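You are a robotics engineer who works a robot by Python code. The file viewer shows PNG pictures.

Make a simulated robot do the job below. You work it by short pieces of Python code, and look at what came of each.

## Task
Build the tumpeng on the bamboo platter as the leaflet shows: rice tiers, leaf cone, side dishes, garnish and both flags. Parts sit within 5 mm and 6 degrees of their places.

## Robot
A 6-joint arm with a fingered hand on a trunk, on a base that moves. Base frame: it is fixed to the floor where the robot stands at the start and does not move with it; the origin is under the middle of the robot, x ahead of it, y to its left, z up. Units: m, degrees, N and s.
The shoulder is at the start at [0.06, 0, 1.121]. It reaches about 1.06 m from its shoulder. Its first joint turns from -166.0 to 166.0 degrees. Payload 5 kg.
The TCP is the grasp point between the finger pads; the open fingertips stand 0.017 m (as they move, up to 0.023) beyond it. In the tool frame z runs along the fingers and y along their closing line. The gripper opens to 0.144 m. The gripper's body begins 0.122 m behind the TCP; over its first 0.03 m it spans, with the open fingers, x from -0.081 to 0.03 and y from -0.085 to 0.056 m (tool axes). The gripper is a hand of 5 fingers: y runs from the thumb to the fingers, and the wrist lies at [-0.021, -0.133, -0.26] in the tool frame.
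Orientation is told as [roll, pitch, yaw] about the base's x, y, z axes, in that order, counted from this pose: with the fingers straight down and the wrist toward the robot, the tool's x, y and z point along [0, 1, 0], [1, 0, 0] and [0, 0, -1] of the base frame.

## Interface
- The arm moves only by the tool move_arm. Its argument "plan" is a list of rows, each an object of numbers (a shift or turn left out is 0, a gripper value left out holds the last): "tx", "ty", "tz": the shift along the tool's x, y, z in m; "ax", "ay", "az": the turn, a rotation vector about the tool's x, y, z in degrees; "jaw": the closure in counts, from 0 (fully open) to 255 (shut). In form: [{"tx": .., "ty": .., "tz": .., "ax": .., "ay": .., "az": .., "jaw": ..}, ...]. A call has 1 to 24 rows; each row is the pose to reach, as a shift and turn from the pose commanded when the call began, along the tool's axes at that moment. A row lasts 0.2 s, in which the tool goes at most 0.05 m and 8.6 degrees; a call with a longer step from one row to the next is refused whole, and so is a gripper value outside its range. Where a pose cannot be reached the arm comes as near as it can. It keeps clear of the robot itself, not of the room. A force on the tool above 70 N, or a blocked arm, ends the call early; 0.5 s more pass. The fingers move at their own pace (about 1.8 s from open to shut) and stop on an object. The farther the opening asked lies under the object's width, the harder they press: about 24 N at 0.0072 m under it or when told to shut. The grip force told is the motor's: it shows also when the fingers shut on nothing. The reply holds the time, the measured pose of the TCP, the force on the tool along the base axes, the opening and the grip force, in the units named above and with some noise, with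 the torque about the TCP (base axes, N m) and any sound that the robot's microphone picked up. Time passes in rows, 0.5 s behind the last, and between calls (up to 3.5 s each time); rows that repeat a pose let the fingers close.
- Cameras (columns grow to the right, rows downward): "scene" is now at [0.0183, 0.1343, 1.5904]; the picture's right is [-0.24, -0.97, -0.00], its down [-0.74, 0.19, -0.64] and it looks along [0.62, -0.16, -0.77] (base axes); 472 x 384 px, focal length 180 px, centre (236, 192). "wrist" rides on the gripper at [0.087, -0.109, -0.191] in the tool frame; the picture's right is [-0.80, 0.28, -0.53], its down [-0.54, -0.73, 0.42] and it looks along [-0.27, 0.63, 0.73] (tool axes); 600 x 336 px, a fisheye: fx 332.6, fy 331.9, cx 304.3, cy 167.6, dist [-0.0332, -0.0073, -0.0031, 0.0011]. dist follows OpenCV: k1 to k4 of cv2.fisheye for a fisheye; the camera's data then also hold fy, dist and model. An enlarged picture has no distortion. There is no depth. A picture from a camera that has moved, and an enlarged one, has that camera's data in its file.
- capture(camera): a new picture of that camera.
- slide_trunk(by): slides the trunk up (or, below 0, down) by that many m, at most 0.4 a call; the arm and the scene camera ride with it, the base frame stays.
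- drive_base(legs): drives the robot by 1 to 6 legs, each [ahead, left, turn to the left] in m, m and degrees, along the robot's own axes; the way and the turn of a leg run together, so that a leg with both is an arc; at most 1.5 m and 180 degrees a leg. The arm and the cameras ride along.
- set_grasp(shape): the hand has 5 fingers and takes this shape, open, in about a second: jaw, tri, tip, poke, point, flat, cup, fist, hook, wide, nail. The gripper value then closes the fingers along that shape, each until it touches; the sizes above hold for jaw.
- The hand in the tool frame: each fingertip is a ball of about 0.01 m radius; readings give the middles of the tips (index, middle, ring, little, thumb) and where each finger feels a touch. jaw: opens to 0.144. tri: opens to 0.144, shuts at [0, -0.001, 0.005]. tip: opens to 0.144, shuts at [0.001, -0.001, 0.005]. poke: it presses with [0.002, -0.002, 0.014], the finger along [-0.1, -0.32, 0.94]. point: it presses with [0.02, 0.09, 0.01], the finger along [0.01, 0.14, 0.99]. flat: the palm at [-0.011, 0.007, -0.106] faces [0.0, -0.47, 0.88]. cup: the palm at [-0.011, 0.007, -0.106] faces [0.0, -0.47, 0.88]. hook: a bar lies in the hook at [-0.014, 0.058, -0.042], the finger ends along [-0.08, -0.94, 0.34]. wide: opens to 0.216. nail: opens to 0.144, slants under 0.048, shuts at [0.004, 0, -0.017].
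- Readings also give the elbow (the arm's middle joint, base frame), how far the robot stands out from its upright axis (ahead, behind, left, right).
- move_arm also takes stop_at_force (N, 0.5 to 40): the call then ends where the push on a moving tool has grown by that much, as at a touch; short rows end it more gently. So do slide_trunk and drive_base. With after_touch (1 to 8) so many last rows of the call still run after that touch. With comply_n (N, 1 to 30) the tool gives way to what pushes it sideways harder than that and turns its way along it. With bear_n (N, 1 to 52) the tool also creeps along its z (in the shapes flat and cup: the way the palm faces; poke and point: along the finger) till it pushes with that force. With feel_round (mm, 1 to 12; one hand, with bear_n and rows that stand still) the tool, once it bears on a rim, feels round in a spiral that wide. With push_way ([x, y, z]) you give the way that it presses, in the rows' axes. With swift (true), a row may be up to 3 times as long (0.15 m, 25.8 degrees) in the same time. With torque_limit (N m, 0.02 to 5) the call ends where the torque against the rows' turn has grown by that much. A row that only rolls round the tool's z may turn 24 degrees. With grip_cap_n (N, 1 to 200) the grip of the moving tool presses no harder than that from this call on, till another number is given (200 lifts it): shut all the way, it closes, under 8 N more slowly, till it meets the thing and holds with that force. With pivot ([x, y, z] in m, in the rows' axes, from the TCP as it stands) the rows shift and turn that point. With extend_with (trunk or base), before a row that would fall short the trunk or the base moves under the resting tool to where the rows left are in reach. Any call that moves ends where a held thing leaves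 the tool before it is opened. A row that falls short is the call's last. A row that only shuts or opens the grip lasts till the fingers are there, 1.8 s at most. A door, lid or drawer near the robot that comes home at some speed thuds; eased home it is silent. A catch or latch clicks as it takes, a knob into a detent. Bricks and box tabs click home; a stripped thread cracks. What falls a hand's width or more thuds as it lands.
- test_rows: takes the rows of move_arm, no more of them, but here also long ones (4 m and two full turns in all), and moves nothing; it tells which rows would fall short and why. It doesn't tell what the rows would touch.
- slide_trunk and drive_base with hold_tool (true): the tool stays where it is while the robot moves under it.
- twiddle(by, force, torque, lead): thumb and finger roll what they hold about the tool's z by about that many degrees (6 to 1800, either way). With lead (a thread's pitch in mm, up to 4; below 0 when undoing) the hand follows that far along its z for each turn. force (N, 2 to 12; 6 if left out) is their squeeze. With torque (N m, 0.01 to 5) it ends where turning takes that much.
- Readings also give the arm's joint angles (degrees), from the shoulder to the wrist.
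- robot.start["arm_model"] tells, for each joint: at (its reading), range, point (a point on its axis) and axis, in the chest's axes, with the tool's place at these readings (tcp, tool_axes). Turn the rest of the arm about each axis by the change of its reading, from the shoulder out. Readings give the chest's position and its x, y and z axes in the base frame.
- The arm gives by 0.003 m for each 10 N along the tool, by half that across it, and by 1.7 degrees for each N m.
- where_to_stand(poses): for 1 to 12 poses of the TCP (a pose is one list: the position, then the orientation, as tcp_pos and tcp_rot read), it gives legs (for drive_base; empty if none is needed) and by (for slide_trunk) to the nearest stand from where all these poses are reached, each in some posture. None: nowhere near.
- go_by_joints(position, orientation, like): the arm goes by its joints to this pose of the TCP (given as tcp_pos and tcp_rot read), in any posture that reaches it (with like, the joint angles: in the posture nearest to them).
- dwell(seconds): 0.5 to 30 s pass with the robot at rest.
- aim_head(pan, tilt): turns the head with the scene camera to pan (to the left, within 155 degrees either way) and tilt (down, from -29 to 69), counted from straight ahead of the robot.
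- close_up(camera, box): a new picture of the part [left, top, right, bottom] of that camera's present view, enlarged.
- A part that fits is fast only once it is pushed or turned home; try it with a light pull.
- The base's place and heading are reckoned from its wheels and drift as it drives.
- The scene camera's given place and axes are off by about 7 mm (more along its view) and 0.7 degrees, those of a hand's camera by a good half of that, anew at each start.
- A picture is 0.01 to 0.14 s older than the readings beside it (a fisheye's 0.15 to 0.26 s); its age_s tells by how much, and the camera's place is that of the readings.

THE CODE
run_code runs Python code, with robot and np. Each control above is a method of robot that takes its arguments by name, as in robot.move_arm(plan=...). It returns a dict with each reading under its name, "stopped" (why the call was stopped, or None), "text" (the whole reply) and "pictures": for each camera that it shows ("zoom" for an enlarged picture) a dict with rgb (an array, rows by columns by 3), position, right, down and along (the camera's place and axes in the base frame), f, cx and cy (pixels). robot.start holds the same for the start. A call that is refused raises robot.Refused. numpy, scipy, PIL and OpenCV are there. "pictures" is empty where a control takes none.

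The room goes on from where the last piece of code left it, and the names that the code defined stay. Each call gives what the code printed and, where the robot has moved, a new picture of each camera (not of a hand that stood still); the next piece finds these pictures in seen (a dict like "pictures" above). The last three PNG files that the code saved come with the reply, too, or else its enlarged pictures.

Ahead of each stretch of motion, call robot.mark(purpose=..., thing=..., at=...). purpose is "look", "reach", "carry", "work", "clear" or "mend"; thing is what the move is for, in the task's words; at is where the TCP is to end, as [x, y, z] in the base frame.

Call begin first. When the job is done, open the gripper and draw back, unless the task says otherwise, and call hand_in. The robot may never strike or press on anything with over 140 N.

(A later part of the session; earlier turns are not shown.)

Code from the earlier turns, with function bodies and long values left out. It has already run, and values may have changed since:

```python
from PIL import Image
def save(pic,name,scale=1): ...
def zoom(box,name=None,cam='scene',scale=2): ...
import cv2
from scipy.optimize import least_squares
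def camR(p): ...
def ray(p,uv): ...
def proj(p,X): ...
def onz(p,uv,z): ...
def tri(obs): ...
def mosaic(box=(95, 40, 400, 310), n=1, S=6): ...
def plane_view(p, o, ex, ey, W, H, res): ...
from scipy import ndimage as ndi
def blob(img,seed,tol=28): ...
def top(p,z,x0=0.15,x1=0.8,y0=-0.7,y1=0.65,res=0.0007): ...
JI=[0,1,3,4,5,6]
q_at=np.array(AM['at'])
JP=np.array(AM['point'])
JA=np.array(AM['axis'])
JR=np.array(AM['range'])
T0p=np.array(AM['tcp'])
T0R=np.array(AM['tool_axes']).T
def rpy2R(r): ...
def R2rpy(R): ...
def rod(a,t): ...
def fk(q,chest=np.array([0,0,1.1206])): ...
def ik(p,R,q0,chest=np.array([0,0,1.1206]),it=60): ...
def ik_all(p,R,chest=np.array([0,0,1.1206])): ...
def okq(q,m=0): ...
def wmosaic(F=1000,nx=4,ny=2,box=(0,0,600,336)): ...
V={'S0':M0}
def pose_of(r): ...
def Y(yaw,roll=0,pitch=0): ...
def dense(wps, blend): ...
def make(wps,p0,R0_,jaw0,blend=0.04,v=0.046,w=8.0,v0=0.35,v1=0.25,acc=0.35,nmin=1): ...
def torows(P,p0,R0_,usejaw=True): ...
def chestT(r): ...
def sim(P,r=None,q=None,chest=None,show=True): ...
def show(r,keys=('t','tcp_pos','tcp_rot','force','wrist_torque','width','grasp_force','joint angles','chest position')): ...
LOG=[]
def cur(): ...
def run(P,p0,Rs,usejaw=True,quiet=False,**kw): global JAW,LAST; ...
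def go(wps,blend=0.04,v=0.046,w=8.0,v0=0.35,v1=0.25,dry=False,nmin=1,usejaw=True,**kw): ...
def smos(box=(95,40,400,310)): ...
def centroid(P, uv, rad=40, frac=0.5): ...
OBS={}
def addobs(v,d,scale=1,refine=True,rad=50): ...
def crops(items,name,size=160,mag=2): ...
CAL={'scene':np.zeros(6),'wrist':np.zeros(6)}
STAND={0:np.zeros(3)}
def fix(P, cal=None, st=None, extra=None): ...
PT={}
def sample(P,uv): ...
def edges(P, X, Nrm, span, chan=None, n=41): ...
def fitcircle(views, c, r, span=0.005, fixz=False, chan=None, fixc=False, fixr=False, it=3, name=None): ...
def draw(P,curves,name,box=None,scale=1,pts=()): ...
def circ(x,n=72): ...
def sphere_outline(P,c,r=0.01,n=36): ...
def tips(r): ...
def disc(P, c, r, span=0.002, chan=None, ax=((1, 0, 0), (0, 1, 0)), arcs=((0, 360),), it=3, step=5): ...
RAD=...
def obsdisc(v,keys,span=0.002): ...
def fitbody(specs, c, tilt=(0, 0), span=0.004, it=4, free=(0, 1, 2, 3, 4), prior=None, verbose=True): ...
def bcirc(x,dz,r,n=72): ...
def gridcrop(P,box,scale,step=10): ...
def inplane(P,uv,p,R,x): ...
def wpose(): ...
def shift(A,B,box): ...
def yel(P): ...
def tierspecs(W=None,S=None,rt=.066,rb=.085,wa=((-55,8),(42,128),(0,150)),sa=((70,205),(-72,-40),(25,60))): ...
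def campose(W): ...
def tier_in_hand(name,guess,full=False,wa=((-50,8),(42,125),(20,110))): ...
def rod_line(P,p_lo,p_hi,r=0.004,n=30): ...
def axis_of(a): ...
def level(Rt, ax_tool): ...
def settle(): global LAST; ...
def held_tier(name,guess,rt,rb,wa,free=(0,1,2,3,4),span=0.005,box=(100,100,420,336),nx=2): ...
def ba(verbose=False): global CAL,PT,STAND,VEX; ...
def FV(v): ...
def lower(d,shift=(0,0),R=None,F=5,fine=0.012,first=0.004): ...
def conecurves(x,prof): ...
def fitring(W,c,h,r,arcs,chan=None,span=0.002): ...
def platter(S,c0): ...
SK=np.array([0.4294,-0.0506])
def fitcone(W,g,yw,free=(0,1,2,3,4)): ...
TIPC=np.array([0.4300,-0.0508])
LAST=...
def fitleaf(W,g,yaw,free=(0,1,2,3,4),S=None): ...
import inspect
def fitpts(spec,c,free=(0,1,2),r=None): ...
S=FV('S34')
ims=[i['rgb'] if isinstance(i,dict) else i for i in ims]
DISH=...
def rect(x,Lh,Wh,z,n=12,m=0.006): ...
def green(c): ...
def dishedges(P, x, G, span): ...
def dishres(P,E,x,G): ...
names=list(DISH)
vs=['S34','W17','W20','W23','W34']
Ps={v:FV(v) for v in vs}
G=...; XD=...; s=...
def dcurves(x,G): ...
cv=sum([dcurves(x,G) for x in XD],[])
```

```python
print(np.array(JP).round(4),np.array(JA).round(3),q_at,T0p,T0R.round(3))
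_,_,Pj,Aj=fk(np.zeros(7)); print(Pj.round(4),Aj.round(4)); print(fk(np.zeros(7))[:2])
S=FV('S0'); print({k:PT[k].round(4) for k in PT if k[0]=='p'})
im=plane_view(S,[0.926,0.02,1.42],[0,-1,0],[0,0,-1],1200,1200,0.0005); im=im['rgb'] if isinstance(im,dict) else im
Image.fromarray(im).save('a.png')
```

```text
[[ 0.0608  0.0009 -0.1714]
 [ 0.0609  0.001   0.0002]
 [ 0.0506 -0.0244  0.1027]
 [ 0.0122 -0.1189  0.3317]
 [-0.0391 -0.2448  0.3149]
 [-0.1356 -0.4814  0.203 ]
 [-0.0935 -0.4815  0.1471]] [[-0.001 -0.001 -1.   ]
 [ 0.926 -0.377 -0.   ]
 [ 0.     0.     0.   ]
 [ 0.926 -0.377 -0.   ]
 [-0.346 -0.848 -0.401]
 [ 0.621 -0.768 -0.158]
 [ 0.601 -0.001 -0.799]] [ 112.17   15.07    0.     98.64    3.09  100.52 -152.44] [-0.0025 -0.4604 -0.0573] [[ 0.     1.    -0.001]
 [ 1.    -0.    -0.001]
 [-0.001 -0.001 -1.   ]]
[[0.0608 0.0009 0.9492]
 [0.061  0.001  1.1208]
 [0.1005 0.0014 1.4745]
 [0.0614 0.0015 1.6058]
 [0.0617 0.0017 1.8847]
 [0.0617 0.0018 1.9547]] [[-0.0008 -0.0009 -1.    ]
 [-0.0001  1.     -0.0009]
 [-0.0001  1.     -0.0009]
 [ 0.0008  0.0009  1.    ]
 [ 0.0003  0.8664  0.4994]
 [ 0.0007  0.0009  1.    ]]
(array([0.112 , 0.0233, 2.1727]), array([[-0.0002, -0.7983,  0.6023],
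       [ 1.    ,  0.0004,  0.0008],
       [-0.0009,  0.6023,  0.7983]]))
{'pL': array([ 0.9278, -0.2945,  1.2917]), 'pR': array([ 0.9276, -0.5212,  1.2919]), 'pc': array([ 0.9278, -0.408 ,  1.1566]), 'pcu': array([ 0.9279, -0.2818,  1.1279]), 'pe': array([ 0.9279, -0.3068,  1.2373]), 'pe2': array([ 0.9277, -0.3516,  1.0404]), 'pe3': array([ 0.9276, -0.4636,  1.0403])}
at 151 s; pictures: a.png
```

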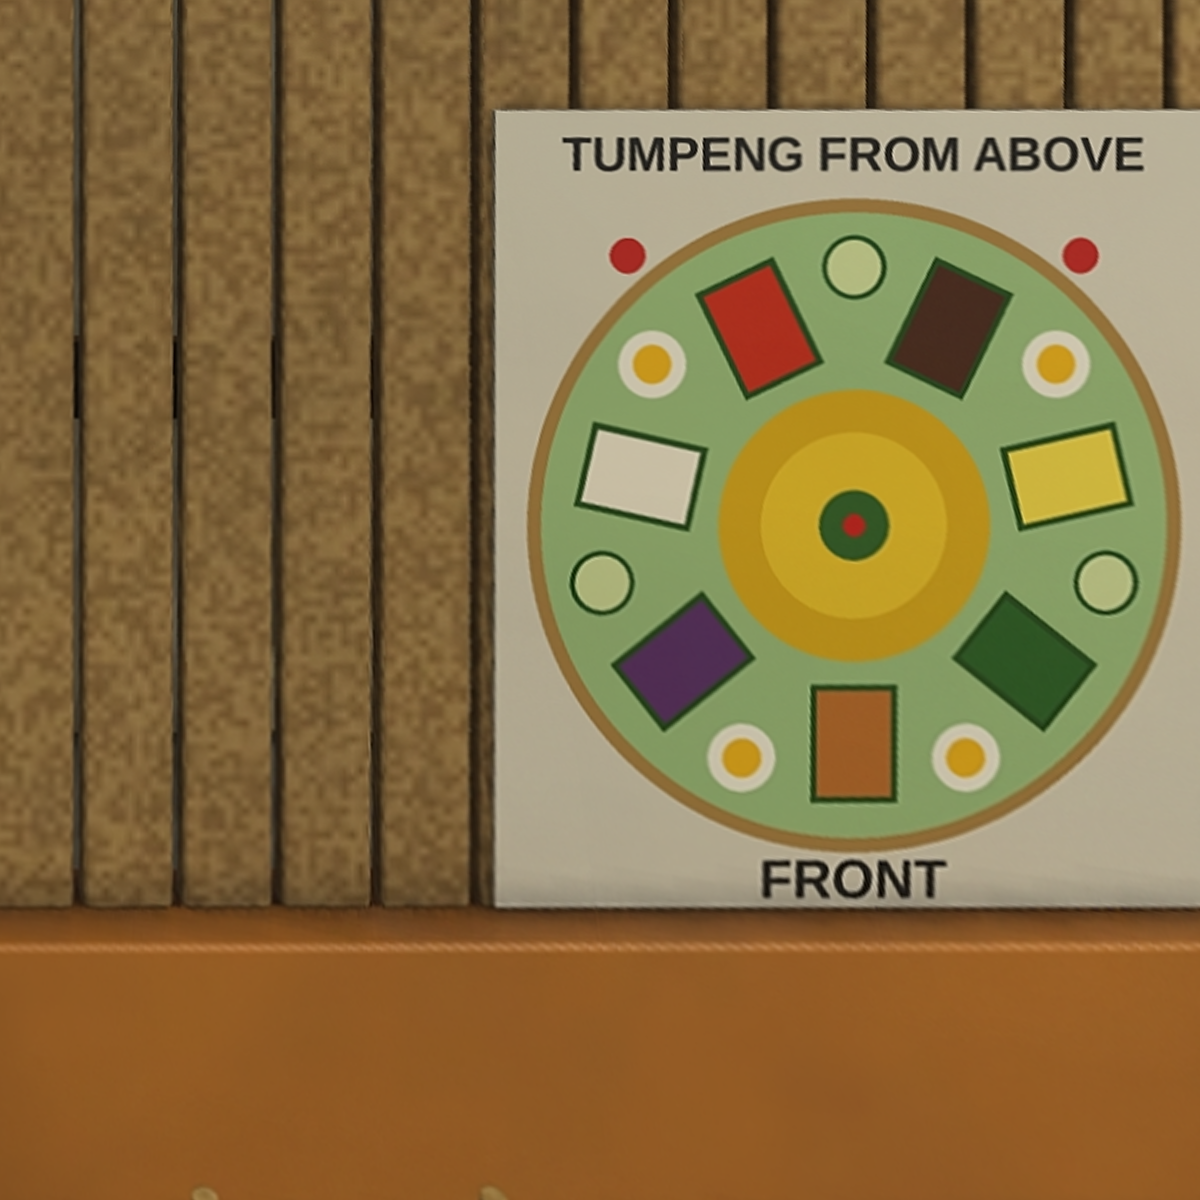

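```python
_p0,_R0,_P0,_A0=fk(np.zeros(7),np.zeros(3))
WT=_R0.T@(_P0[4]-_p0); SH=_P0[1]; _e=_P0[2]-_P0[1]; _f=_P0[4]-_P0[2]
L1=np.hypot(_e[0],_e[2]);L2=np.hypot(_f[0],_f[2]);al1=np.arctan2(_e[0],_e[2]);al2=np.arctan2(_f[0],_f[2]); A6=np.array([0,np.sin(np.pi/3),0.5])
def Rz_(a): c,s=np.cos(a),np.sin(a); return np.array([[c,-s,0],[s,c,0],[0,0,1]])
def Ry_(a): c,s=np.cos(a),np.sin(a); return np.array([[c,0,s],[0,1,0],[-s,0,c]])
def aik(p,R,chest,sg=1):
    w=p+R@WT-chest-SH; az=np.arctan2(w[1],w[0]); h=np.hypot(w[0],w[1]); d=np.hypot(h,w[2])
    c=(d*d-L1*L1-L2*L2)/(2*L1*L2)
    if abs(c)>1: return None
    el=np.arccos(c); t1=np.arctan2(h,w[2])-np.arctan2(L2*np.sin(el),L1+L2*np.cos(el)); q2=t1-al1; q4=el+al1-al2
    M=(Rz_(az)@Ry_(q2+q4)).T@R@_R0.T; c6=(M[2,2]-0.25)/0.75
    if abs(c6)>1: return None
    q6=sg*np.arccos(c6); R6=rod(A6,q6); q5=np.arctan2(M[1,2],M[0,2])-np.arctan2(R6[1,2],R6[0,2]); N=(Rz_(q5)@R6).T@M
    q=np.degrees([-az,q2,0,q4,q5,q6,np.arctan2(N[1,0],N[0,0])]); return (q+180)%360-180
p,R=cur(); print(WT,aik(p,R,np.array(LAST['chest position'])),LAST['joint angles'])
def place(a,r,c=None): c=SK if c is None else c; a=np.radians(a); return np.array([c[0]-r*np.cos(a),c[1]-r*np.sin(a)])
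DA={'brown':3*360/7,'yellow':2*360/7,'green':360/7,'orange':0,'purple':-360/7,'white':-2*360/7,'red':-3*360/7}
def wrap(a): return (a+180)%360-180
def seg(pa,ya,pb,yb,chest,n=14,zmid=0):
    Q=[]
    for t in np.linspace(0,1,n):
        q=aik(pa+(pb-pa)*t+[0,0,zmid*np.sin(np.pi*t)],Y(ya+(yb-ya)*t),chest)
        if q is None or not okq(q,3) or q[5]<12 or q[3]<25: return None
        Q.append(q)
    D=np.abs(np.diff(Q,axis=0))
    if D.max()>45: return None
    return max(D.max(1).sum()/60,abs(yb-ya)/40,np.linalg.norm(pb-pa)/0.23)+0.2*D.sum()/100
def dishplan(chest,start=(np.array([0.43,0.0,1.08]),48)):
    st={(start[1],):(0,[],start[0])}
    for k in DA:
        x=DISH[k]; pk=np.array([x[0],x[1],0.824]); pl=np.r_[place(DA[k],0.137),0.831]; new={}
        for yp in [x[2]+180*i for i in(-2,-1,0,1) if -230<x[2]+180*i<170]:
            if seg(pk,yp,pk+[0,0,.08],yp,chest,3) is None: continue
            best=None
            for (y0,),(c,h,p0) in st.items():
                cc=seg(p0,y0,pk+[0,0,.08],yp,chest,zmid=0.08)
                if cc is not None and(best is None or c+cc<best[0]): best=(c+cc,h)
            if best is None: continue
            for yl in [DA[k]-90+180*i for i in(-1,0,1,2) if -230<DA[k]-90+180*i<170]:
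                if seg(pl,yl,pl+[0,0,.08],yl,chest,3) is None: continue
                cc=seg(pk+[0,0,.08],yp,pl+[0,0,.08],yl,chest,zmid=0.08)
                if cc is not None and((yl,) not in new or best[0]+cc<new[(yl,)][0]): new[(yl,)]=(best[0]+cc,best[1]+[(k,round(yp),round(yl))],pl+[0,0,.08])
        st=new
        if not st: return (99,k)
    return min((v[:2] for v in st.values()),key=lambda v:v[0])
for dz in(0,-0.1,-0.2,-0.3):
    for bx in(0,-0.1,-0.15,-0.2,-0.25):
        c,h=dishplan(np.array([bx,0,1.1206+dz])); print(dz,bx,round(c,1),h if c==99 else [(a,b) for _,a,b in h])
```

```text
[-0.0213 -0.1333 -0.2602] [  28.4929   -8.8969    0.      135.2277   28.9356   63.2868 -121.9941] [28.3, -8.5, 0.0, 134.9, 29.0, 63.1, -121.8]
0 0 99 orange
0 -0.1 48.0 [(-82, -116), (-7, 13), (9, -219), (-40, -90), (-97, -141), (24, -13), (2, -64)]
0 -0.15 40.9 [(98, 64), (-7, 13), (9, -39), (-40, -90), (-97, -141), (24, -13), (2, -64)]
0 -0.2 40.1 [(98, 64), (-7, 13), (9, -39), (-40, -90), (-97, -141), (24, -13), (2, -64)]
0 -0.25 99 brown
-0.1 0 99 orange
-0.1 -0.1 44.8 [(98, 64), (-7, 13), (9, -219), (-40, -90), (-97, -141), (24, -13), (2, -64)]
-0.1 -0.15 38.9 [(98, 64), (-7, 13), (9, -39), (-40, -90), (-97, -141), (24, -13), (2, -64)]
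-0.1 -0.2 38.7 [(98, 64), (-7, 13), (9, -39), (-40, -90), (-97, -141), (24, -13), (2, -64)]
-0.1 -0.25 99 brown
-0.2 0 52.1 [(98, 64), (-7, 13), (9, -219), (-40, 90), (-97, -141), (24, -13), (2, -64)]
-0.2 -0.1 38.7 [(98, 64), (-7, 13), (9, -39), (140, 90), (83, 39), (24, -13), (2, -64)]
-0.2 -0.15 38.5 [(98, 64), (-7, 13), (9, -39), (-40, 90), (83, 39), (24, -13), (2, -64)]
-0.2 -0.2 38.3 [(98, 64), (-7, 13), (9, -39), (-40, 90), (83, 39), (24, -13), (2, -64)]
-0.2 -0.25 99 brown
-0.3 0 39.9 [(98, 64), (-7, 13), (9, -39), (-40, -90), (83, 39), (24, -13), (2, -64)]
-0.3 -0.1 38.3 [(98, 64), (-7, 13), (9, -39), (-40, 90), (83, 39), (24, -13), (2, -64)]
-0.3 -0.15 37.9 [(98, 64), (-7, 13), (9, -39), (-40, 90), (83, 39), (24, -13), (2, -64)]
-0.3 -0.2 99 brown
-0.3 -0.25 99 brown
at 151 s; pictures: none, as the robot has not moved
```

```python
def segdist(a,b,c,d):
    t=np.linspace(0,1,25)[:,None]; A=a+(b-a)*t; u=d-c; s=np.clip((A-c)@u/(u@u),0,1)[:,None]; return np.linalg.norm(A-(c+s*u),axis=1).min()
def visible(q,chest,X):
    cam=chest+[0.017,0.134,0.47]; p,R,Pj,_=fk(q,chest)
    return min(segdist(cam,X,Pj[1],Pj[2])-0.075,segdist(cam,X,Pj[2],Pj[4])-0.06,segdist(cam,X,Pj[4],p+R@[-0.02,0.02,-0.13])-0.05)
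seq={'brown':(98,64),'yellow':(-7,13),'green':(9,-39),'orange':(-40,-90),'purple':(-97,-141),'white':(24,-13),'red':(2,-64)}
for ch in([-0.18,0,1.1206],[-0.18,0,1.02],[-0.17,0,0.94],[-0.17,0.06,1.02]):
    ch=np.array(ch); print(ch)
    for k,(a,b) in list(seq.items())+[('orange',(140,90)),('purple',(83,39))]:
        x=DISH[k]; pk=np.array([x[0],x[1],0.824]); pl=np.r_[place(DA[k],0.137),0.831]
        q1=aik(pk,Y(a),ch); q2=aik(pl,Y(b),ch)
        print('  ',k,q1[JI].round(0),'vis %.2f'%visible(q1,ch,pk),q2[JI].round(0),'vis %.2f'%visible(q2,ch,pl))
```

```text
[-0.18    0.      1.1206]
   brown [ -14.   60.   62.   23.   73. -126.] vis 0.06 [  21.   56.   68.   24.   71. -128.] vis 0.05
   yellow [-59.  41.  97. -70.  47.  98.] vis -0.03 [  27.   34.  108.   65.   28. -112.] vis 0.02
   green [-47.  30. 117. -91.  25. 110.] vis -0.02 [  15.   18.  137. -127.   20.  138.] vis -0.01
   orange [-47.  52.  76. -64.  70.  94.] vis -0.05 [-12.  22. 130. -66.  58. 127.] vis -0.03
   purple [-39.  60.  62. -58. 106. 110.] vis -0.05 [-16.  41.  95. -42.  94. 135.] vis -0.02
   white [-33.  55.  70. -23.  22.  19.] vis 0.01 [ -12.   28.  120. -101.   17.  113.] vis 0.00
   red [-51.  47.  85. -65.  39.  82.] vis -0.03 [-11.  45.  88. -66.  57.  95.] vis -0.03
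   orange [ -27.   75.   33.   -1.  108. -153.] vis 0.05 [  23.   29.  116.   22.   68. -161.] vis 0.03
   purple [ -17.   42.   95.   44.   48. -122.] vis 0.05 [   7.   20.  134.   85.   30. -139.] vis 0.05
[-0.18  0.    1.02]
   brown [ -14.   52.   61.   17.   81. -123.] vis 0.06 [  21.   48.   67.   18.   79. -124.] vis 0.05
   yellow [-59.  31.  97. -63.  55.  84.] vis -0.03 [ 27.  23. 108.  43.  34. -91.] vis 0.02
   green [-47.  18. 117. -65.  30.  79.] vis -0.02 [ 15.   3. 136. -69.  19.  78.] vis 0.01
   orange [-47.  44.  75. -63.  78.  84.] vis -0.04 [-12.   8. 129. -62.  71. 110.] vis -0.01
   purple [-39.  52.  61. -64. 117. 101.] vis -0.04 [-16.  32.  94. -48. 108. 127.] vis -0.02
   white [-33.  47.  69. -21.  32.  11.] vis 0.01 [-12.  16. 119. -59.  21.  66.] vis 0.01
   red [-51.  38.  84. -57.  47.  68.] vis -0.03 [-11.  36.  87. -63.  65.  83.] vis -0.03
   orange [ -27.   68.   31.   -6.  118. -154.] vis 0.05 [  23.   18.  116.   14.   80. -157.] vis 0.03
   purple [ -17.   32.   94.   33.   55. -112.] vis 0.06 [   7.    5.  133.   54.   34. -107.] vis 0.05
[-0.17  0.    0.94]
   brown [ -14.   46.   60.   13.   88. -121.] vis 0.06 [  21.   42.   66.   14.   87. -122.] vis 0.05
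   yellow [-59.  24.  95. -60.  63.  74.] vis -0.04 [ 28.  15. 106.  30.  42. -81.] vis 0.03
   green [-48.  10. 115. -54.  39.  61.] vis -0.02 [ 15.  -8. 133. -43.  28.  46.] vis 0.00
   orange [-48.  38.  73. -64.  86.  77.] vis -0.04 [-12.  -1. 126. -63.  82.  98.] vis -0.01
   purple [-40.  46.  60. -70. 128.  92.] vis -0.04 [-16.  25.  93. -55. 120. 119.] vis -0.01
   white [-34.  41.  68. -21.  40.   6.] vis 0.01 [-12.   7. 117. -43.  30.  45.] vis 0.01
   red [-52.  32.  83. -54.  55.  58.] vis -0.03 [-11.  29.  86. -62.  73.  74.] vis -0.02
   orange [ -27.   63.   29.  -10.  127. -155.] vis 0.06 [  24.    9.  114.    8.   91. -155.] vis 0.03
   purple [ -17.   25.   93.   26.   62. -106.] vis 0.06 [  7.  -5. 130.  35.  43. -91.] vis 0.05
[-0.17  0.06  1.02]
   brown [  -9.   48.   68.   17.   81. -129.] vis 0.06 [  26.   51.   62.   15.   85. -129.] vis 0.04
   yellow [-56.  23. 109. -66.  50.  88.] vis -0.03 [ 34.  26. 103.  40.  40. -96.] vis 0.02
   green [-42.  12. 126. -69.  25.  82.] vis -0.02 [ 24.   4. 134. -60.  12.  65.] vis -0.00
   orange [-44.  36.  88. -63.  71.  89.] vis -0.03 [ -3.   6. 132. -65.  65. 107.] vis -0.01
   purple [-36.  44.  75. -60. 107. 106.] vis -0.04 [-10.  29.  99. -49. 104. 125.] vis -0.02
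   white [-29.  41.  81. -15.  26.   6.] vis 0.02 [ -4.  13. 122. -53.  16.  58.] vis 0.02
   red [-48.  31.  97. -59.  41.  72.] vis -0.02 [ -6.  33.  91. -63.  60.  82.] vis -0.02
   orange [ -23.   57.   51.   -3.  110. -158.] vis 0.05 [  30.   20.  112.    9.   85. -162.] vis 0.02
   purple [ -11.   29.  100.   33.   58. -119.] vis 0.06 [  16.    5.  132.   50.   40. -114.] vis 0.04
at 151 s; pictures: none, as the robot has not moved
```

```python
p0,Rs=cur()
robot.mark(purpose='clear',thing='leaf cone',at=[float(p0[0]),float(p0[1]),1.085])
P=[(p0,Rs,200)]+[(p0+[0,0,z],Rs,j) for z,j in((0.006,190),(0.022,175),(0.048,160),(0.07,150),(0.08,150))]
sim(P); r=run(P,p0,Rs); settle()
V['W35']=wmosaic(nx=3,ny=2,box=(120,100,420,336)); V['S35']=smos((200,140,310,275))
W=FV('W35'); S=FV('S35')
cv=[np.array([[*TIPC[:2],z] for z in np.arange(0.9,1.03,0.005)])]
a=draw(S,cv,None,box=(230,300,450,600),scale=3)
u=proj(W,np.r_[TIPC[:2],0.96])[0]; b=draw(W,cv,None,box=(u[0]-170,u[1]-150,u[0]+170,u[1]+150),scale=3)
h=min(a.shape[0],b.shape[0]); Image.fromarray(np.hstack([a[:h],b[:h]])).save('a.png')
```

```text
rows 6 min [  28.  -15.    0.  129.   20.   63. -122.] max [  29.   -8.    0.  135.   29.   75. -116.] step [0. 2. 0. 2. 3. 4. 2.] end [  29.  -15.    0.  129.   20.   75. -116.] OK
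stopped: None | t=153.6 tcp_pos=[0.4325, -0.0486, 1.083] tcp_rot=[-0.1, 0.2, 48.2] force=[0.3, -0.2, -0.1] wrist_torque=[0.0, 0.02, 0.01] width=0.0581 grasp_force=0.1 joint angles=[28.4, -14.7, 0.0, 128.3, 19.9, 74.5, -115.4] chest position=[0.0013, -0.0, 1.1206]
at 154 s; pictures: scene, wrist, a.png
```

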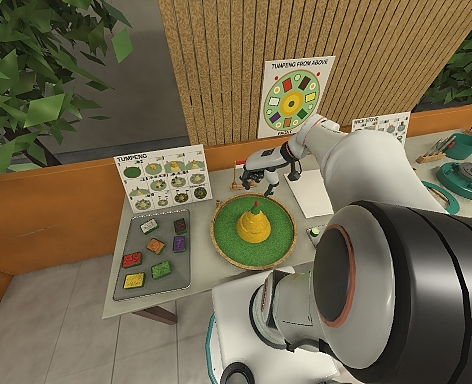

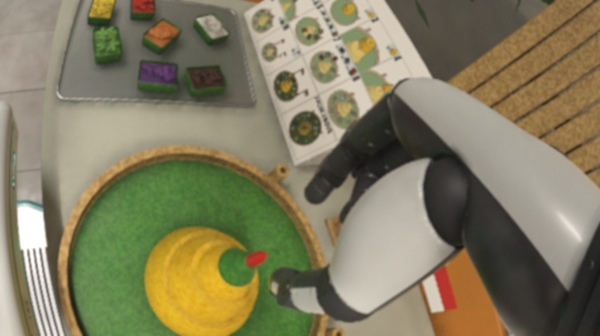

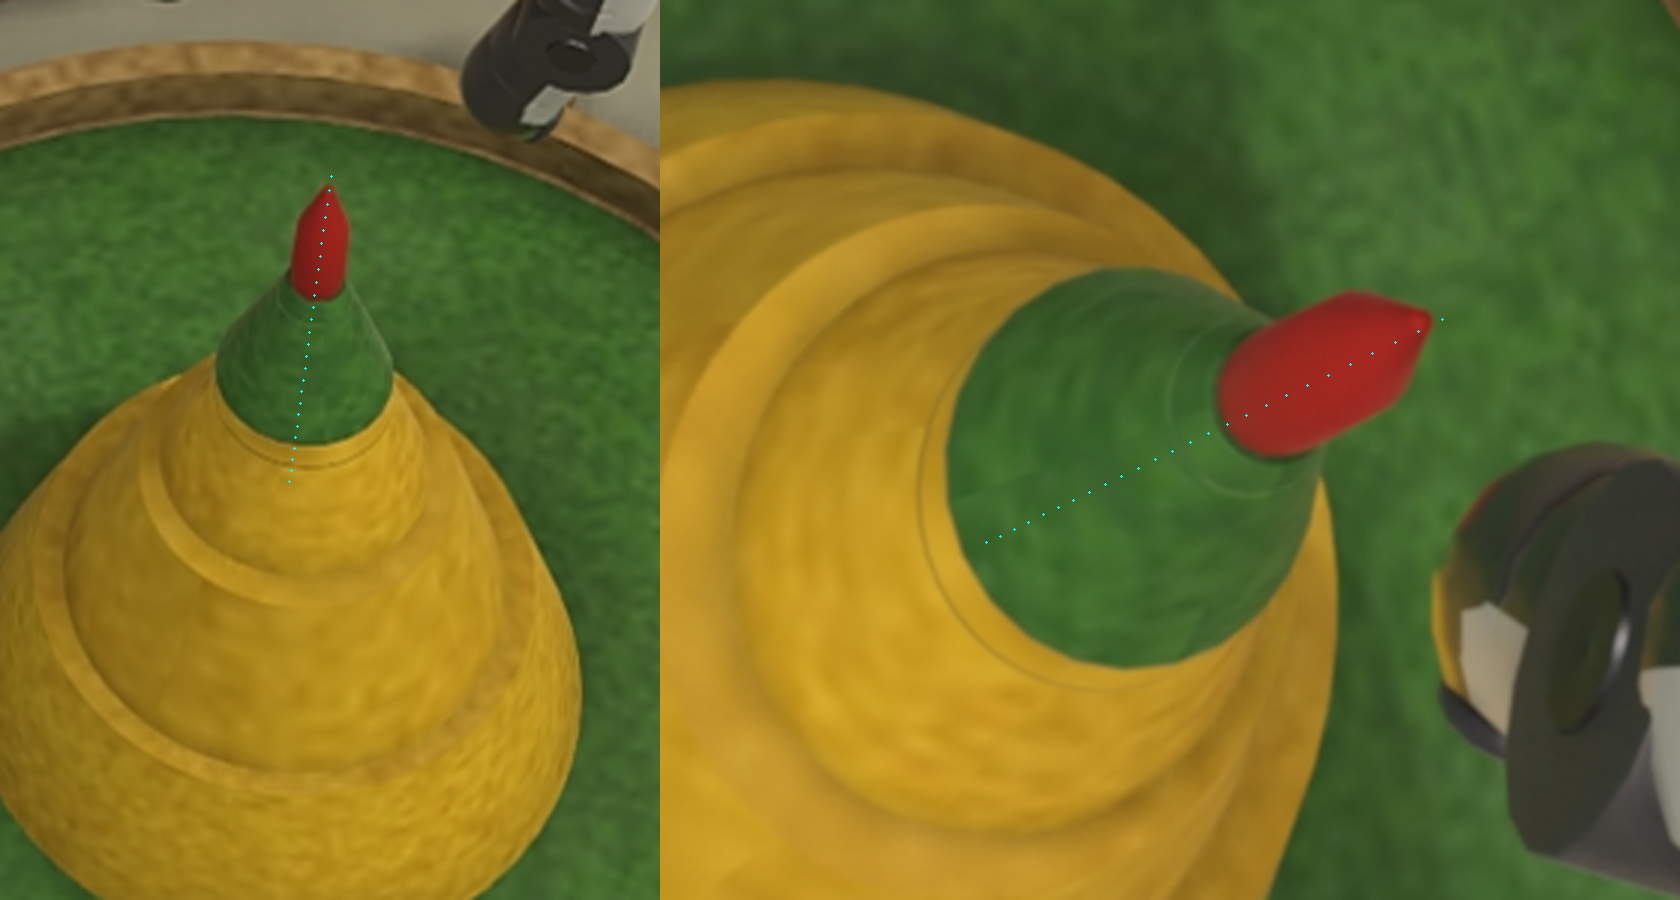

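```python
V['W36']=wmosaic(nx=4,ny=1,box=(40,0,300,110))
V['S36']=smos((100,70,330,305))
robot.mark(purpose='look',thing='floor behind the robot, before backing up for the side dishes',at=[float(v) for v in cur()[0]])
r=robot.aim_head(pan=150,tilt=55); LAST=r; show(r)
s=robot.capture(camera='scene')['pictures']['scene']; s=dict(s,cam='scene')
sq=np.array([[x,y,0] for x in np.linspace(-0.52,-0.32,10) for y in(-0.33,0.33)]+[[-0.52,y,0] for y in np.linspace(-.33,.33,30)])
draw(fix(s),[sq],'a.png',box=(0,0,472,384),scale=2.5)
```

```text
stopped: None | t=157.0 tcp_pos=[0.4326, -0.0462, 1.0822] tcp_rot=[-0.1, 0.2, 48.2] force=[-0.3, -0.5, 0.0] wrist_torque=[0.02, -0.02, 0.0] width=0.0581 grasp_force=0.1 joint angles=[28.3, -14.7, 0.0, 128.4, 19.9, 74.5, -115.3] chest position=[0.0013, -0.0, 1.1206]
at 157 s; pictures: scene, wrist, a.png
```

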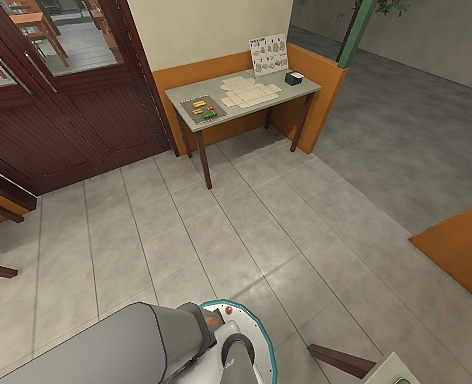

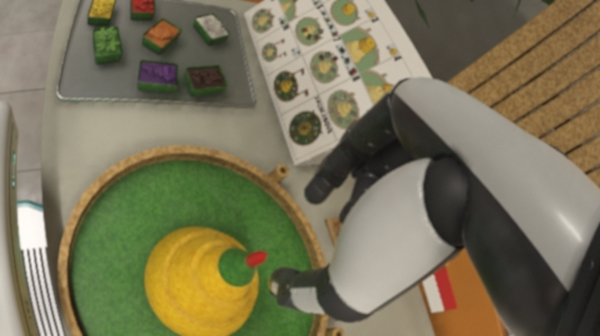

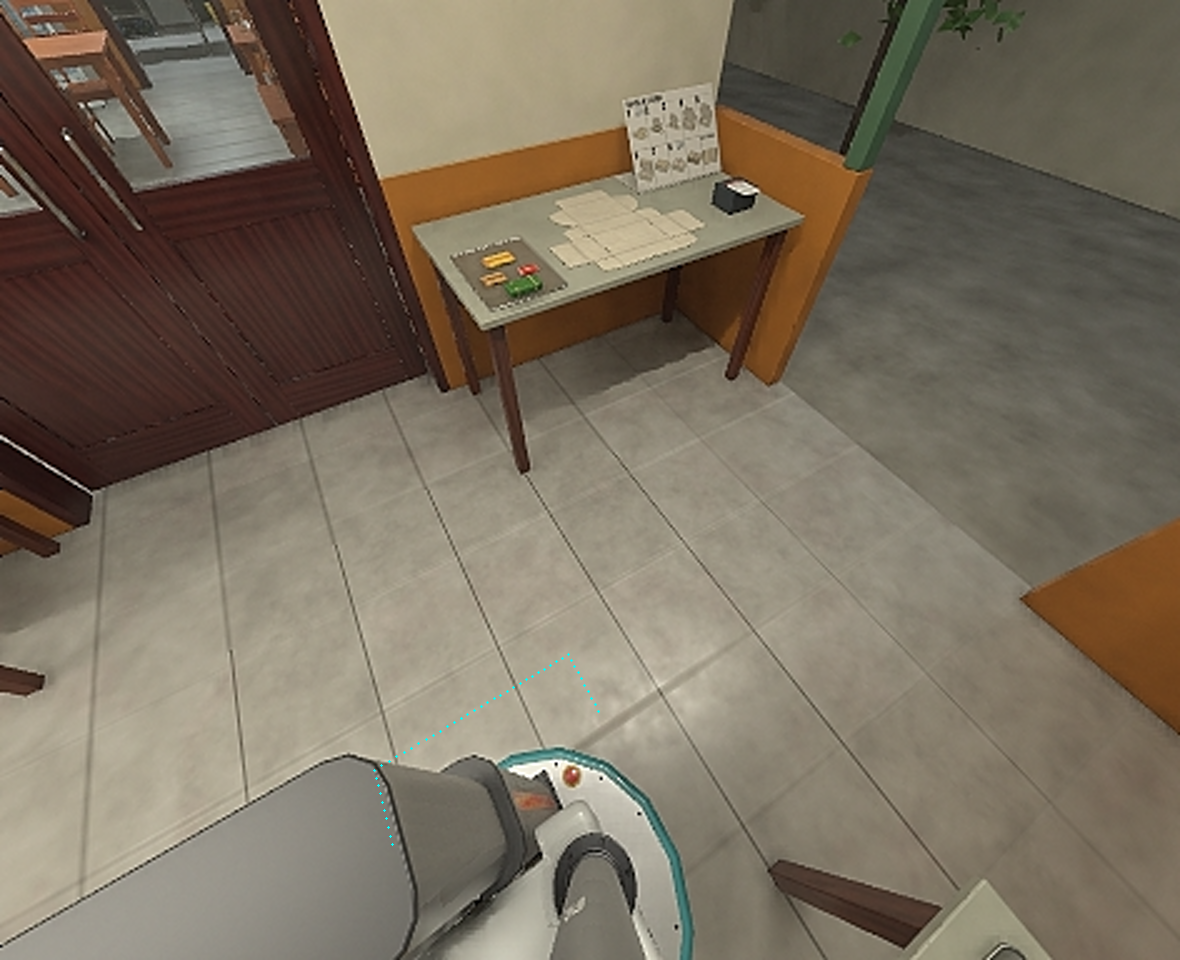

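```python
robot.mark(purpose='reach',thing='brown side dish',at=[0.516,0.2976,0.824])
r=robot.drive_base(legs=[[-0.18,0,0]]); LAST=r; show(r); print(r['robot x, y, heading'])
r=robot.aim_head(pan=-14.1,tilt=50.2); LAST=r
r=robot.slide_trunk(by=-0.10); LAST=r; show(r)
r=robot.set_grasp(shape='tri'); LAST=r; JAW=0; show(r); print(r['text'])
```

```text
stopped: None | t=158.8 tcp_pos=[0.2518, -0.0485, 1.083] tcp_rot=[-0.1, 0.2, 48.1] force=[0.6, 0.0, 0.3] wrist_torque=[0.0, 0.03, -0.01] width=0.0584 grasp_force=0.1 joint angles=[28.3, -14.7, 0.0, 128.4, 19.9, 74.5, -115.3] chest position=[-0.1798, -0.0001, 1.1202]
[-0.1783, -0.0034, 0.1]
stopped: None | t=163.4 tcp_pos=[0.2527, -0.0486, 0.9836] tcp_rot=[-0.1, 0.2, 48.1] force=[0.8, -0.4, -0.4] wrist_torque=[0.02, -0.01, -0.03] width=0.0584 grasp_force=0.0 joint angles=[28.2, -14.8, 0.0, 128.3, 19.8, 74.6, -115.2] chest position=[-0.1797, -0.0005, 1.0207]
stopped: None | t=164.3 tcp_pos=[0.2526, -0.0485, 0.9831] tcp_rot=[-0.1, 0.2, 48.2] force=[0.4, -0.3, -0.2] wrist_torque=[-0.01, -0.03, 0.05] width=0.1333 grasp_force=0.1 joint angles=[28.2, -14.7, 0.0, 128.3, 19.8, 74.6, -115.2] chest position=[-0.1797, -0.0005, 1.0207]
t: 164.3
tcp_pos: [0.2526, -0.0485, 0.9831]
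tcp_rot: [-0.1, 0.2, 48.2]
force: [0.4, -0.3, -0.2]
wrist_torque: [-0.01, -0.03, 0.05]
width: 0.1333
grasp_force: 0.1
shape: tri
fingertips: [[0.012, 0.0814, 0.0059], [-0.0141, 0.0735, 0.005], [-0.0347, -0.0097, -0.0789], [-0.0514, -0.0119, -0.0877], [-0.0003, -0.0815, 0.0028]]
joint angles: [28.2, -14.7, 0.0, 128.3, 19.8, 74.6, -115.2]
elbow: [-0.1669, 0.0239, 1.3742]
trunk travel left (down, up): [-0.43, 0.16]
robot x, y, heading: [-0.1784, -0.0034, 0.1]
stands out: [0.523, 0.319, 0.319, 0.319]
chest position: [-0.1797, -0.0005, 1.0207]
chest axes: [[1.0, -0.0008, -0.0003], [0.0008, 1.0, -0.0002], [0.0003, 0.0002, 1.0]]
head pan, tilt: [-14.0, 50.2]
at 164 s; pictures: scene, wrist
```

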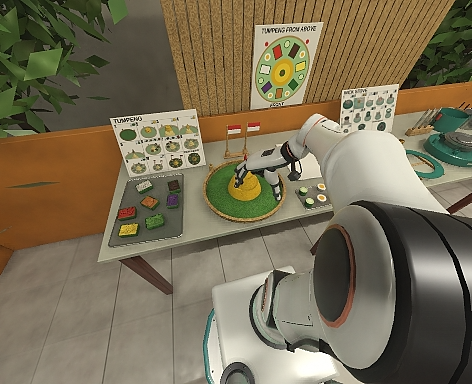

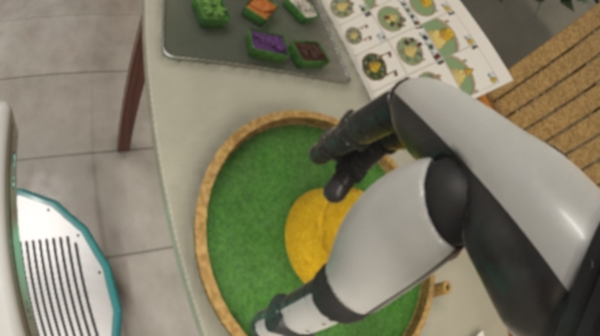

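```python
STAND[1]=np.zeros(3)
_sm,_wm=smos,wmosaic
CURST=1
def snapS(name,box): V[name]=_sm(box); V[name]['stand']=CURST; return FV(name)
def snapW(name,**k): V[name]=_wm(**k); V[name]['stand']=CURST; return FV(name)
S=snapS('S37',(100,15,340,250)); W=snapW('W37',nx=4,ny=2,box=(120,0,520,336))
print(sorted(PT),sorted(RAD))
S36=FV('S36'); c_,cs_,yw_,so=platter(S36,SK)
PT['sL2'],PT['sR2']=so; RAD['sL2']=RAD['sR2']=0.0054
obsdisc('S36',['pL','pR','pc','pe','pe2','pe3','sL2','sR2'])
obsdisc('S35',['sL2','sR2'])
obsdisc('S37',['pL','pR','pc','pe','pe2','pe3','sL2','e1','e2','e3','e4','c1','c2'],span=0.003)
draw(S,[],'a.png',box=(0,0,1500,1500),pts=[PT[k] for k in['pL','pR','pc','pe','pe2','pe3','sL2','sR2','e1','e2','e3','e4','c1','c2','c3']])
```

```text
['c1', 'c2', 'c3', 'e1', 'e2', 'e3', 'e4', 'hb', 'hb3', 'hm', 'lb', 'pL', 'pR', 'pc', 'pcu', 'pe', 'pe2', 'pe3', 'rim', 'sL', 'sR'] ['c1', 'c2', 'c3', 'e1', 'e2', 'e3', 'e4', 'hb', 'hm', 'pL', 'pR', 'pc', 'pe', 'pe2', 'pe3', 'sL', 'sR']
body [ 0.4288 -0.0502  0.8276] tilt [0. 0.] mad 0.47
sockets [array([0.599 , 0.0906, 0.8494]), array([ 0.5969, -0.1929,  0.8494])] yaw -0.43 centre [ 0.429  -0.0499]
S36 pL d[ 0.  -0.1 -0.2] r8.9 m0.12 | pR d[ 0.  -0.3 -0.3] r8.9 m0.16 | pc d[ 0.   0.1 -0.1] r5.4 m0.23 | pe d[ 0.  -0.  -0.2] r9.7 m0.12 | pe2 d[ 0.  -0.1 -0.4] r9.7 m0.19 | pe3 d[ 0.  -0.1 -0.1] r9.7 m0.31 | sL2 d[-0.1 -0.1  0. ] r5.5 m0.19 | sR2 d[ 0.3 -0.1  0. ] r8.5 m0.36 | 
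S35 sL2 d[ 0.1 -0.1  0. ] r5.5 m0.18 | sR2 d[0.3 0.  0. ] r8.9 m0.21 | 
S37 pL d[ 0.  -3.  -0.6] r8.9 m0.09 | pR d[ 0.  -4.1 -0.8] r8.9 m0.18 | pc d[ 0.  -3.3 -1.2] r5.5 m0.18 | pe d[ 0.  -3.1 -0.7] r9.8 m0.12 | pe2 d[ 0.  -3.5 -2.1] r9.7 m0.16 | pe3 d[ 0.  -3.9 -2. ] r9.6 m0.19 | sL2 d[-3.6 -1.3  0. ] r5.3 m0.20 | e1 d[-4.  -1.3  0. ] r12.4 m0.12 | e2 d[-4.1 -1.   0. ] r12.4 m0.13 | e3 d[-2.3  0.5  0. ] r12.8 m0.66 | e4 d[-621.2 -893.5    0. ] r1098.7 m0.00 | c1 d[-4.1 -1.1  0. ] r8.9 m0.16 | c2 d[-4.1 -0.8  0. ] r9.0 m0.14 |
at 173 s; pictures: a.png
```

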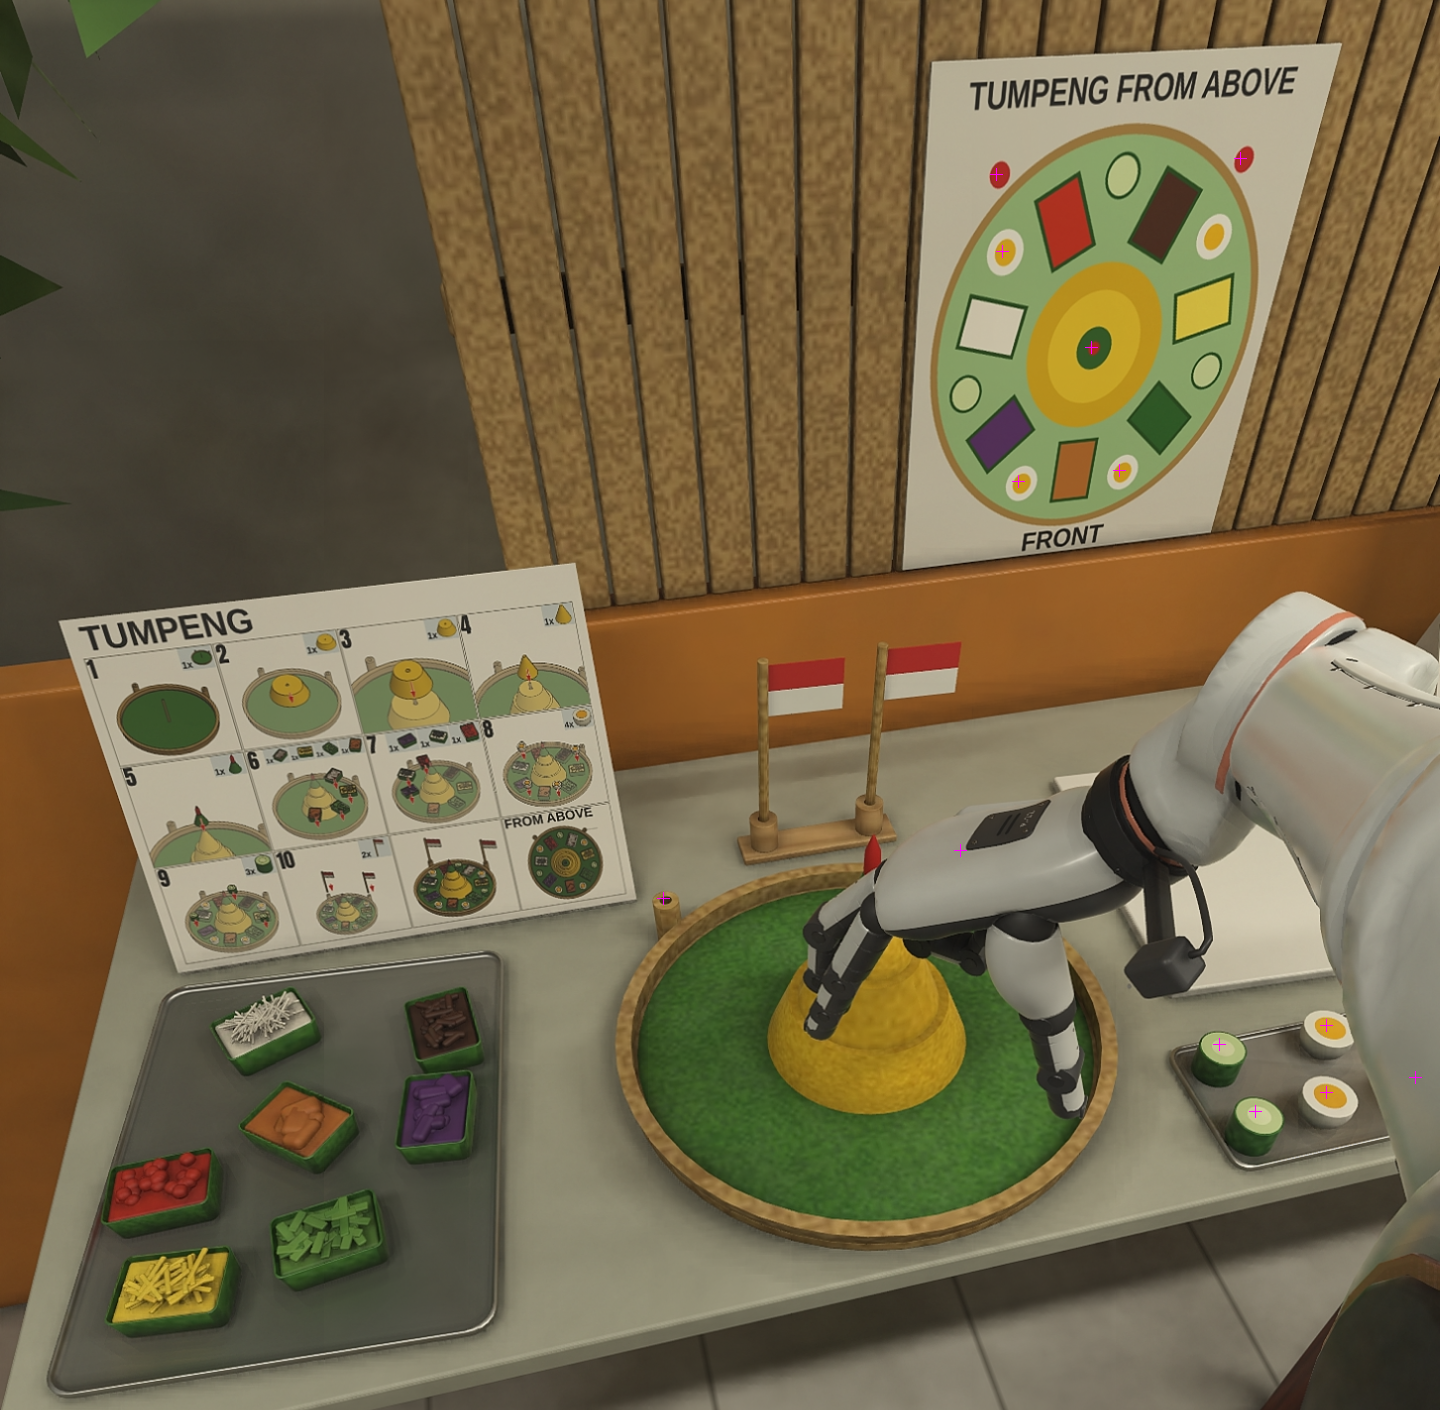

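```python
for k in [('S37','e3'),('S37','e4'),('S36','sR2'),('S35','sR2')]: OBS.pop(k,None)
CAL0={k:v.copy() for k,v in CAL.items()}; PT0={k:v.copy() for k,v in PT.items()}; print({k:(v[:3]*1e3).round(1).tolist()+np.degrees(v[3:]).round(2).tolist() for k,v in CAL0.items()})
ba()
def fitdish(Ps,x,G,spans=(0.005,0.003,0.002),verbose=False):
    x=np.array(x,float)
    for span in spans:
        E=[dishedges(P_,x,G,span) for P_ in Ps]; x0=x.copy()
        s=least_squares(lambda y:np.concatenate([dishres(P_,e,y,G) for P_,e in zip(Ps,E)]+[(y-x0)*[0.05,0.05,0.00005]]),x,loss='cauchy',f_scale=0.0004,x_scale=[1e-3,1e-3,1]); x=s.x
    return x,len(s.fun)-3,1e3*np.median(np.abs(s.fun))
for v in('S36','S37','W36','W37'):
    P_=FV(v); print(v)
    for k in DISH:
        x,n,m=fitdish([P_],DISH[k],G); print('   ',k,((x-DISH[k])*[1e3,1e3,1]).round(1),n,round(m,2))
```

```text
{'scene': [-0.7, -0.7, -7.5, 0.79, -0.14, 0.21], 'wrist': [-1.0, 1.8, -4.0, -0.13, -0.41, 0.06]}
scene [-0.8 -0.9 -7.2] [ 0.77 -0.13  0.19] sd [1.4 1.7 1.9] [0.07 0.09 0.09]
wrist [-0.9  1.7 -4. ] [-0.15 -0.43  0.06] sd [1.1 1.  1.4] [0.09 0.08 0.09]
wall [0.001  0.9273] stands {0: array([0., 0., 0.]), 1: array([0.0039, 0.0007, 0.0007])} cost 17.1 103
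S0 rms 0.10 [0. 0. 0.] [ 0. -0.  0.] {}
S35 rms 0.01 [-0. -0. -0.] [-0.  0. -0.] {}
S36 rms 0.06 [0. 0. 0.] [-0. -0.  0.] {}
S37 rms 0.09 [ 0.  0. -0.] [ 0. -0.  0.] {}
S7 rms 0.41 [-0. -0. -0.] [-0.  0. -0.] {}
W0 rms 0.09 [ 0.3  0.2 -0. ] [-0.01 -0.01  0.03] {}
W1 rms 0.14 [ 0.1  0.9 -0.2] [-0.02 -0.04  0.04] {}
W17 rms 0.13 [-0.2 -0.2 -0.1] [-0.01  0.01 -0.  ] {}
W19 rms 0.02 [-0.6 -1.3 -0.3] [-0.02 -0.01 -0.01] {}
W2 rms 0.11 [1.1 0.1 0.4] [ 0.08  0.08 -0.04] {}
W7 rms 0.30 [-0.5  0.1  0.3] [-0.02  0.02 -0.03] {}
S36
    white [-1.3 -0.2  0.2] 36 0.08
    brown [-1.1 -0.4 -0.1] 36 0.15
    purple [-1.7  0.  -0.4] 46 0.25
    orange [ 0.1 -1.5 -0. ] 42 0.12
    red [-1.4 -0.8 -0.4] 48 0.19
    green [-1.6 -0.1  0.1] 48 0.3
    yellow [-1.3 -0.2  0.5] 47 0.17
S37
    white [-1.4  0.2  0.3] 36 0.19
    brown [-0.8 -0.2  0.2] 32 0.13
    purple [-1.6 -0.1  0. ] 38 0.28
    orange [ 0.6 -1.4  0. ] 48 0.2
    red [-1.3 -0.2 -0.1] 48 0.28
    green [-1.2  0.   0.2] 47 0.26
    yellow [-1.1  0.   0.8] 48 0.29
W36
    white [-1.   0.2  0.2] 48 0.2
    brown [-0.9  0.4  0.1] 46 0.11
    purple [-0.6  0.3 -0.2] 36 0.1
    orange [-1.2  0.4 -0.2] 48 0.26
    red [-1.1  0.4 -0.4] 48 0.22
    green [-0.6  0.3  0.1] 46 0.22
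    yellow [-2.9  0.9  0.5] 36 0.07
W37
    white [-2.8 -1.7 -0.2] 48 0.26
    brown [-2.4 -1.1  0.7] 44 0.13
    purple [-2.3 -0.9  0.1] 43 0.18
    orange [-3.4 -2.2 -0. ] 24 0.2
    red [-2.8 -2.   0.5] 22 0.18
    green [-2.2 -1.2 -0.1] 39 0.18
    yellow [-0.7 -2.1 -1.3] 7 0.08
at 173 s; pictures: none, as the robot has not moved
```

```python
t1=STAND[1].copy(); t1[0]+=0.0003
def to1(p):
    p=np.array(p,float); q=p.copy(); q[:2]=Rz_(-t1[2])[:2,:2]@(p[:2]-t1[:2]); return q
STAND={0:np.r_[-Rz_(-t1[2])[:2,:2]@t1[:2],-t1[2]],1:np.zeros(3)}
PT={k:to1(v) for k,v in PT.items()}; SK=to1(SK); TIPC=to1(TIPC)
DISH={k:to1(v) for k,v in DISH.items()}
Ps=[FV(v) for v in('S36','S37','W36','W37','W34')]
for k in DISH:
    x,n,m=fitdish(Ps,DISH[k],G); DISH[k]=x; print(k,x,n,round(m,2))
print(SK,TIPC)
for tgt_,r_,_ in LOG:
    if r_.get('shape')=='tri': print(round(float(tgt_[2])),r_['width'],r_['grasp_force'],[r_['fingertips'][i] for i in(0,1,4)])
```

```text
white [ 0.5487  0.4437 24.1873] 190 0.3
brown [ 0.5112  0.2966 98.136 ] 200 0.39
purple [ 0.4192  0.3044 83.2911] 183 0.43
orange [  0.4334   0.4093 139.9182] 185 0.57
red [0.3958 0.505  1.4865] 176 0.38
green [0.3222 0.3828 8.4531] 217 0.43
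yellow [ 0.305   0.4857 -6.3167] 136 0.36
[ 0.4252 -0.0516] [ 0.4258 -0.0518]
255 0.0404 14.0 [[0.013, 0.0285, 0.0062], [-0.0124, 0.0297, 0.0054], [0.0004, -0.0338, 0.0037]]
255 0.0395 13.7 [[0.013, 0.0285, 0.0062], [-0.0126, 0.0293, 0.0049], [0.0002, -0.0326, 0.0044]]
255 0.0393 14.0 [[0.0134, 0.0282, 0.0057], [-0.0124, 0.0279, 0.0049], [0.0002, -0.0326, 0.0044]]
135 0.0679 0.0 [[0.0115, 0.0451, 0.0055], [-0.012, 0.0443, 0.0057], [0.0001, -0.0449, 0.0031]]
255 0.0224 6.3 [[0.0125, 0.0196, 0.0045], [-0.0119, 0.0223, 0.0051], [0.0014, -0.0227, 0.0042]]
255 0.0052 0.1 [[0.0119, 0.0132, 0.006], [-0.0119, 0.0134, 0.006], [-0.0005, -0.0133, 0.0043]]
255 0.0 10.1 [[0.0122, 0.0064, 0.0056], [-0.0126, 0.0059, 0.005], [0.0005, -0.007, 0.0034]]
255 0.0 9.7 [[0.0122, 0.0064, 0.0056], [-0.0126, 0.0059, 0.005], [0.0005, -0.007, 0.0034]]
at 173 s; pictures: none, as the robot has not moved
```

```python
def handsph(jaw,shape='tri',w=None):
    if w is None: w=np.interp(jaw,[0,135,150,195,255],[0.136,0.068,0.059,0.035,0.0])
    h=w/2+0.0105; S_=[]
    def chain(pts,rs,n=3):
        for (a,ra),(b,rb) in zip(zip(pts[:-1],rs[:-1]),zip(pts[1:],rs[1:])):
            for t in np.linspace(0,1,n,endpoint=False): S_.append([*(np.array(a)*(1-t)+np.array(b)*t),ra*(1-t)+rb*t])
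        S_.append([*pts[-1],rs[-1]])
    for x in((0.012,-0.012) if shape=='tri' else (0.002,)):
        xk=0.012 if x>0 else -0.014
        chain([(x,h,0.005),(x*.8+xk*.2,h*0.8+0.021,-0.02),(x*.5+xk*.5,h*0.55+0.042,-0.055),(xk,0.045,-0.108)],[0.0095,0.012,0.013,0.015])
    chain([(0,-h,0.004),(0,-h*0.85-0.018,-0.025),(0,-h*0.5-0.035,-0.06),(0,-0.045,-0.10)],[0.011,0.014,0.018,0.03])
    for x,z in((-0.037,0),(-0.061,-0.007))+(((-0.014,0.002),) if shape!='tri' else ()): chain([(x*.9,-0.01,-0.08+z),(x,0.022,-0.065+z),(x-0.003,0.043,-0.108+z)],[0.011,0.014,0.015],2)
    for x in(0.005,-0.025,-0.055): chain([(x,0.025,-0.125),(x*.7-0.006,-0.055,-0.175)],[0.025,0.03])
    S_+=[[-0.021,-0.08,-0.19,0.045],[-0.021,-0.133,-0.26,0.06],[0.092,-0.119,-0.203,0.03]]
    return np.array(S_)
p,R=cur(); H=handsph(0); S=FV('S37')
def sphc(P_,c,r,n=24):
    d=c-P_['position']; d/=np.linalg.norm(d); u=np.cross(d,[0,0,1.]); u/=np.linalg.norm(u); v=np.cross(d,u); a=np.linspace(0,2*np.pi,n,endpoint=False)
    return c+r*(np.outer(np.cos(a),u)+np.outer(np.sin(a),v))
draw(S,[sphc(S,p+R@h[:3],h[3]) for h in H],'a.png',box=(760,560,1400,1160),scale=2)
draw(FV('S36'),[],'b.png',box=(0,400,760,1000),scale=1.5)
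```

```text
at 173 s; pictures: a.png, b.png
```

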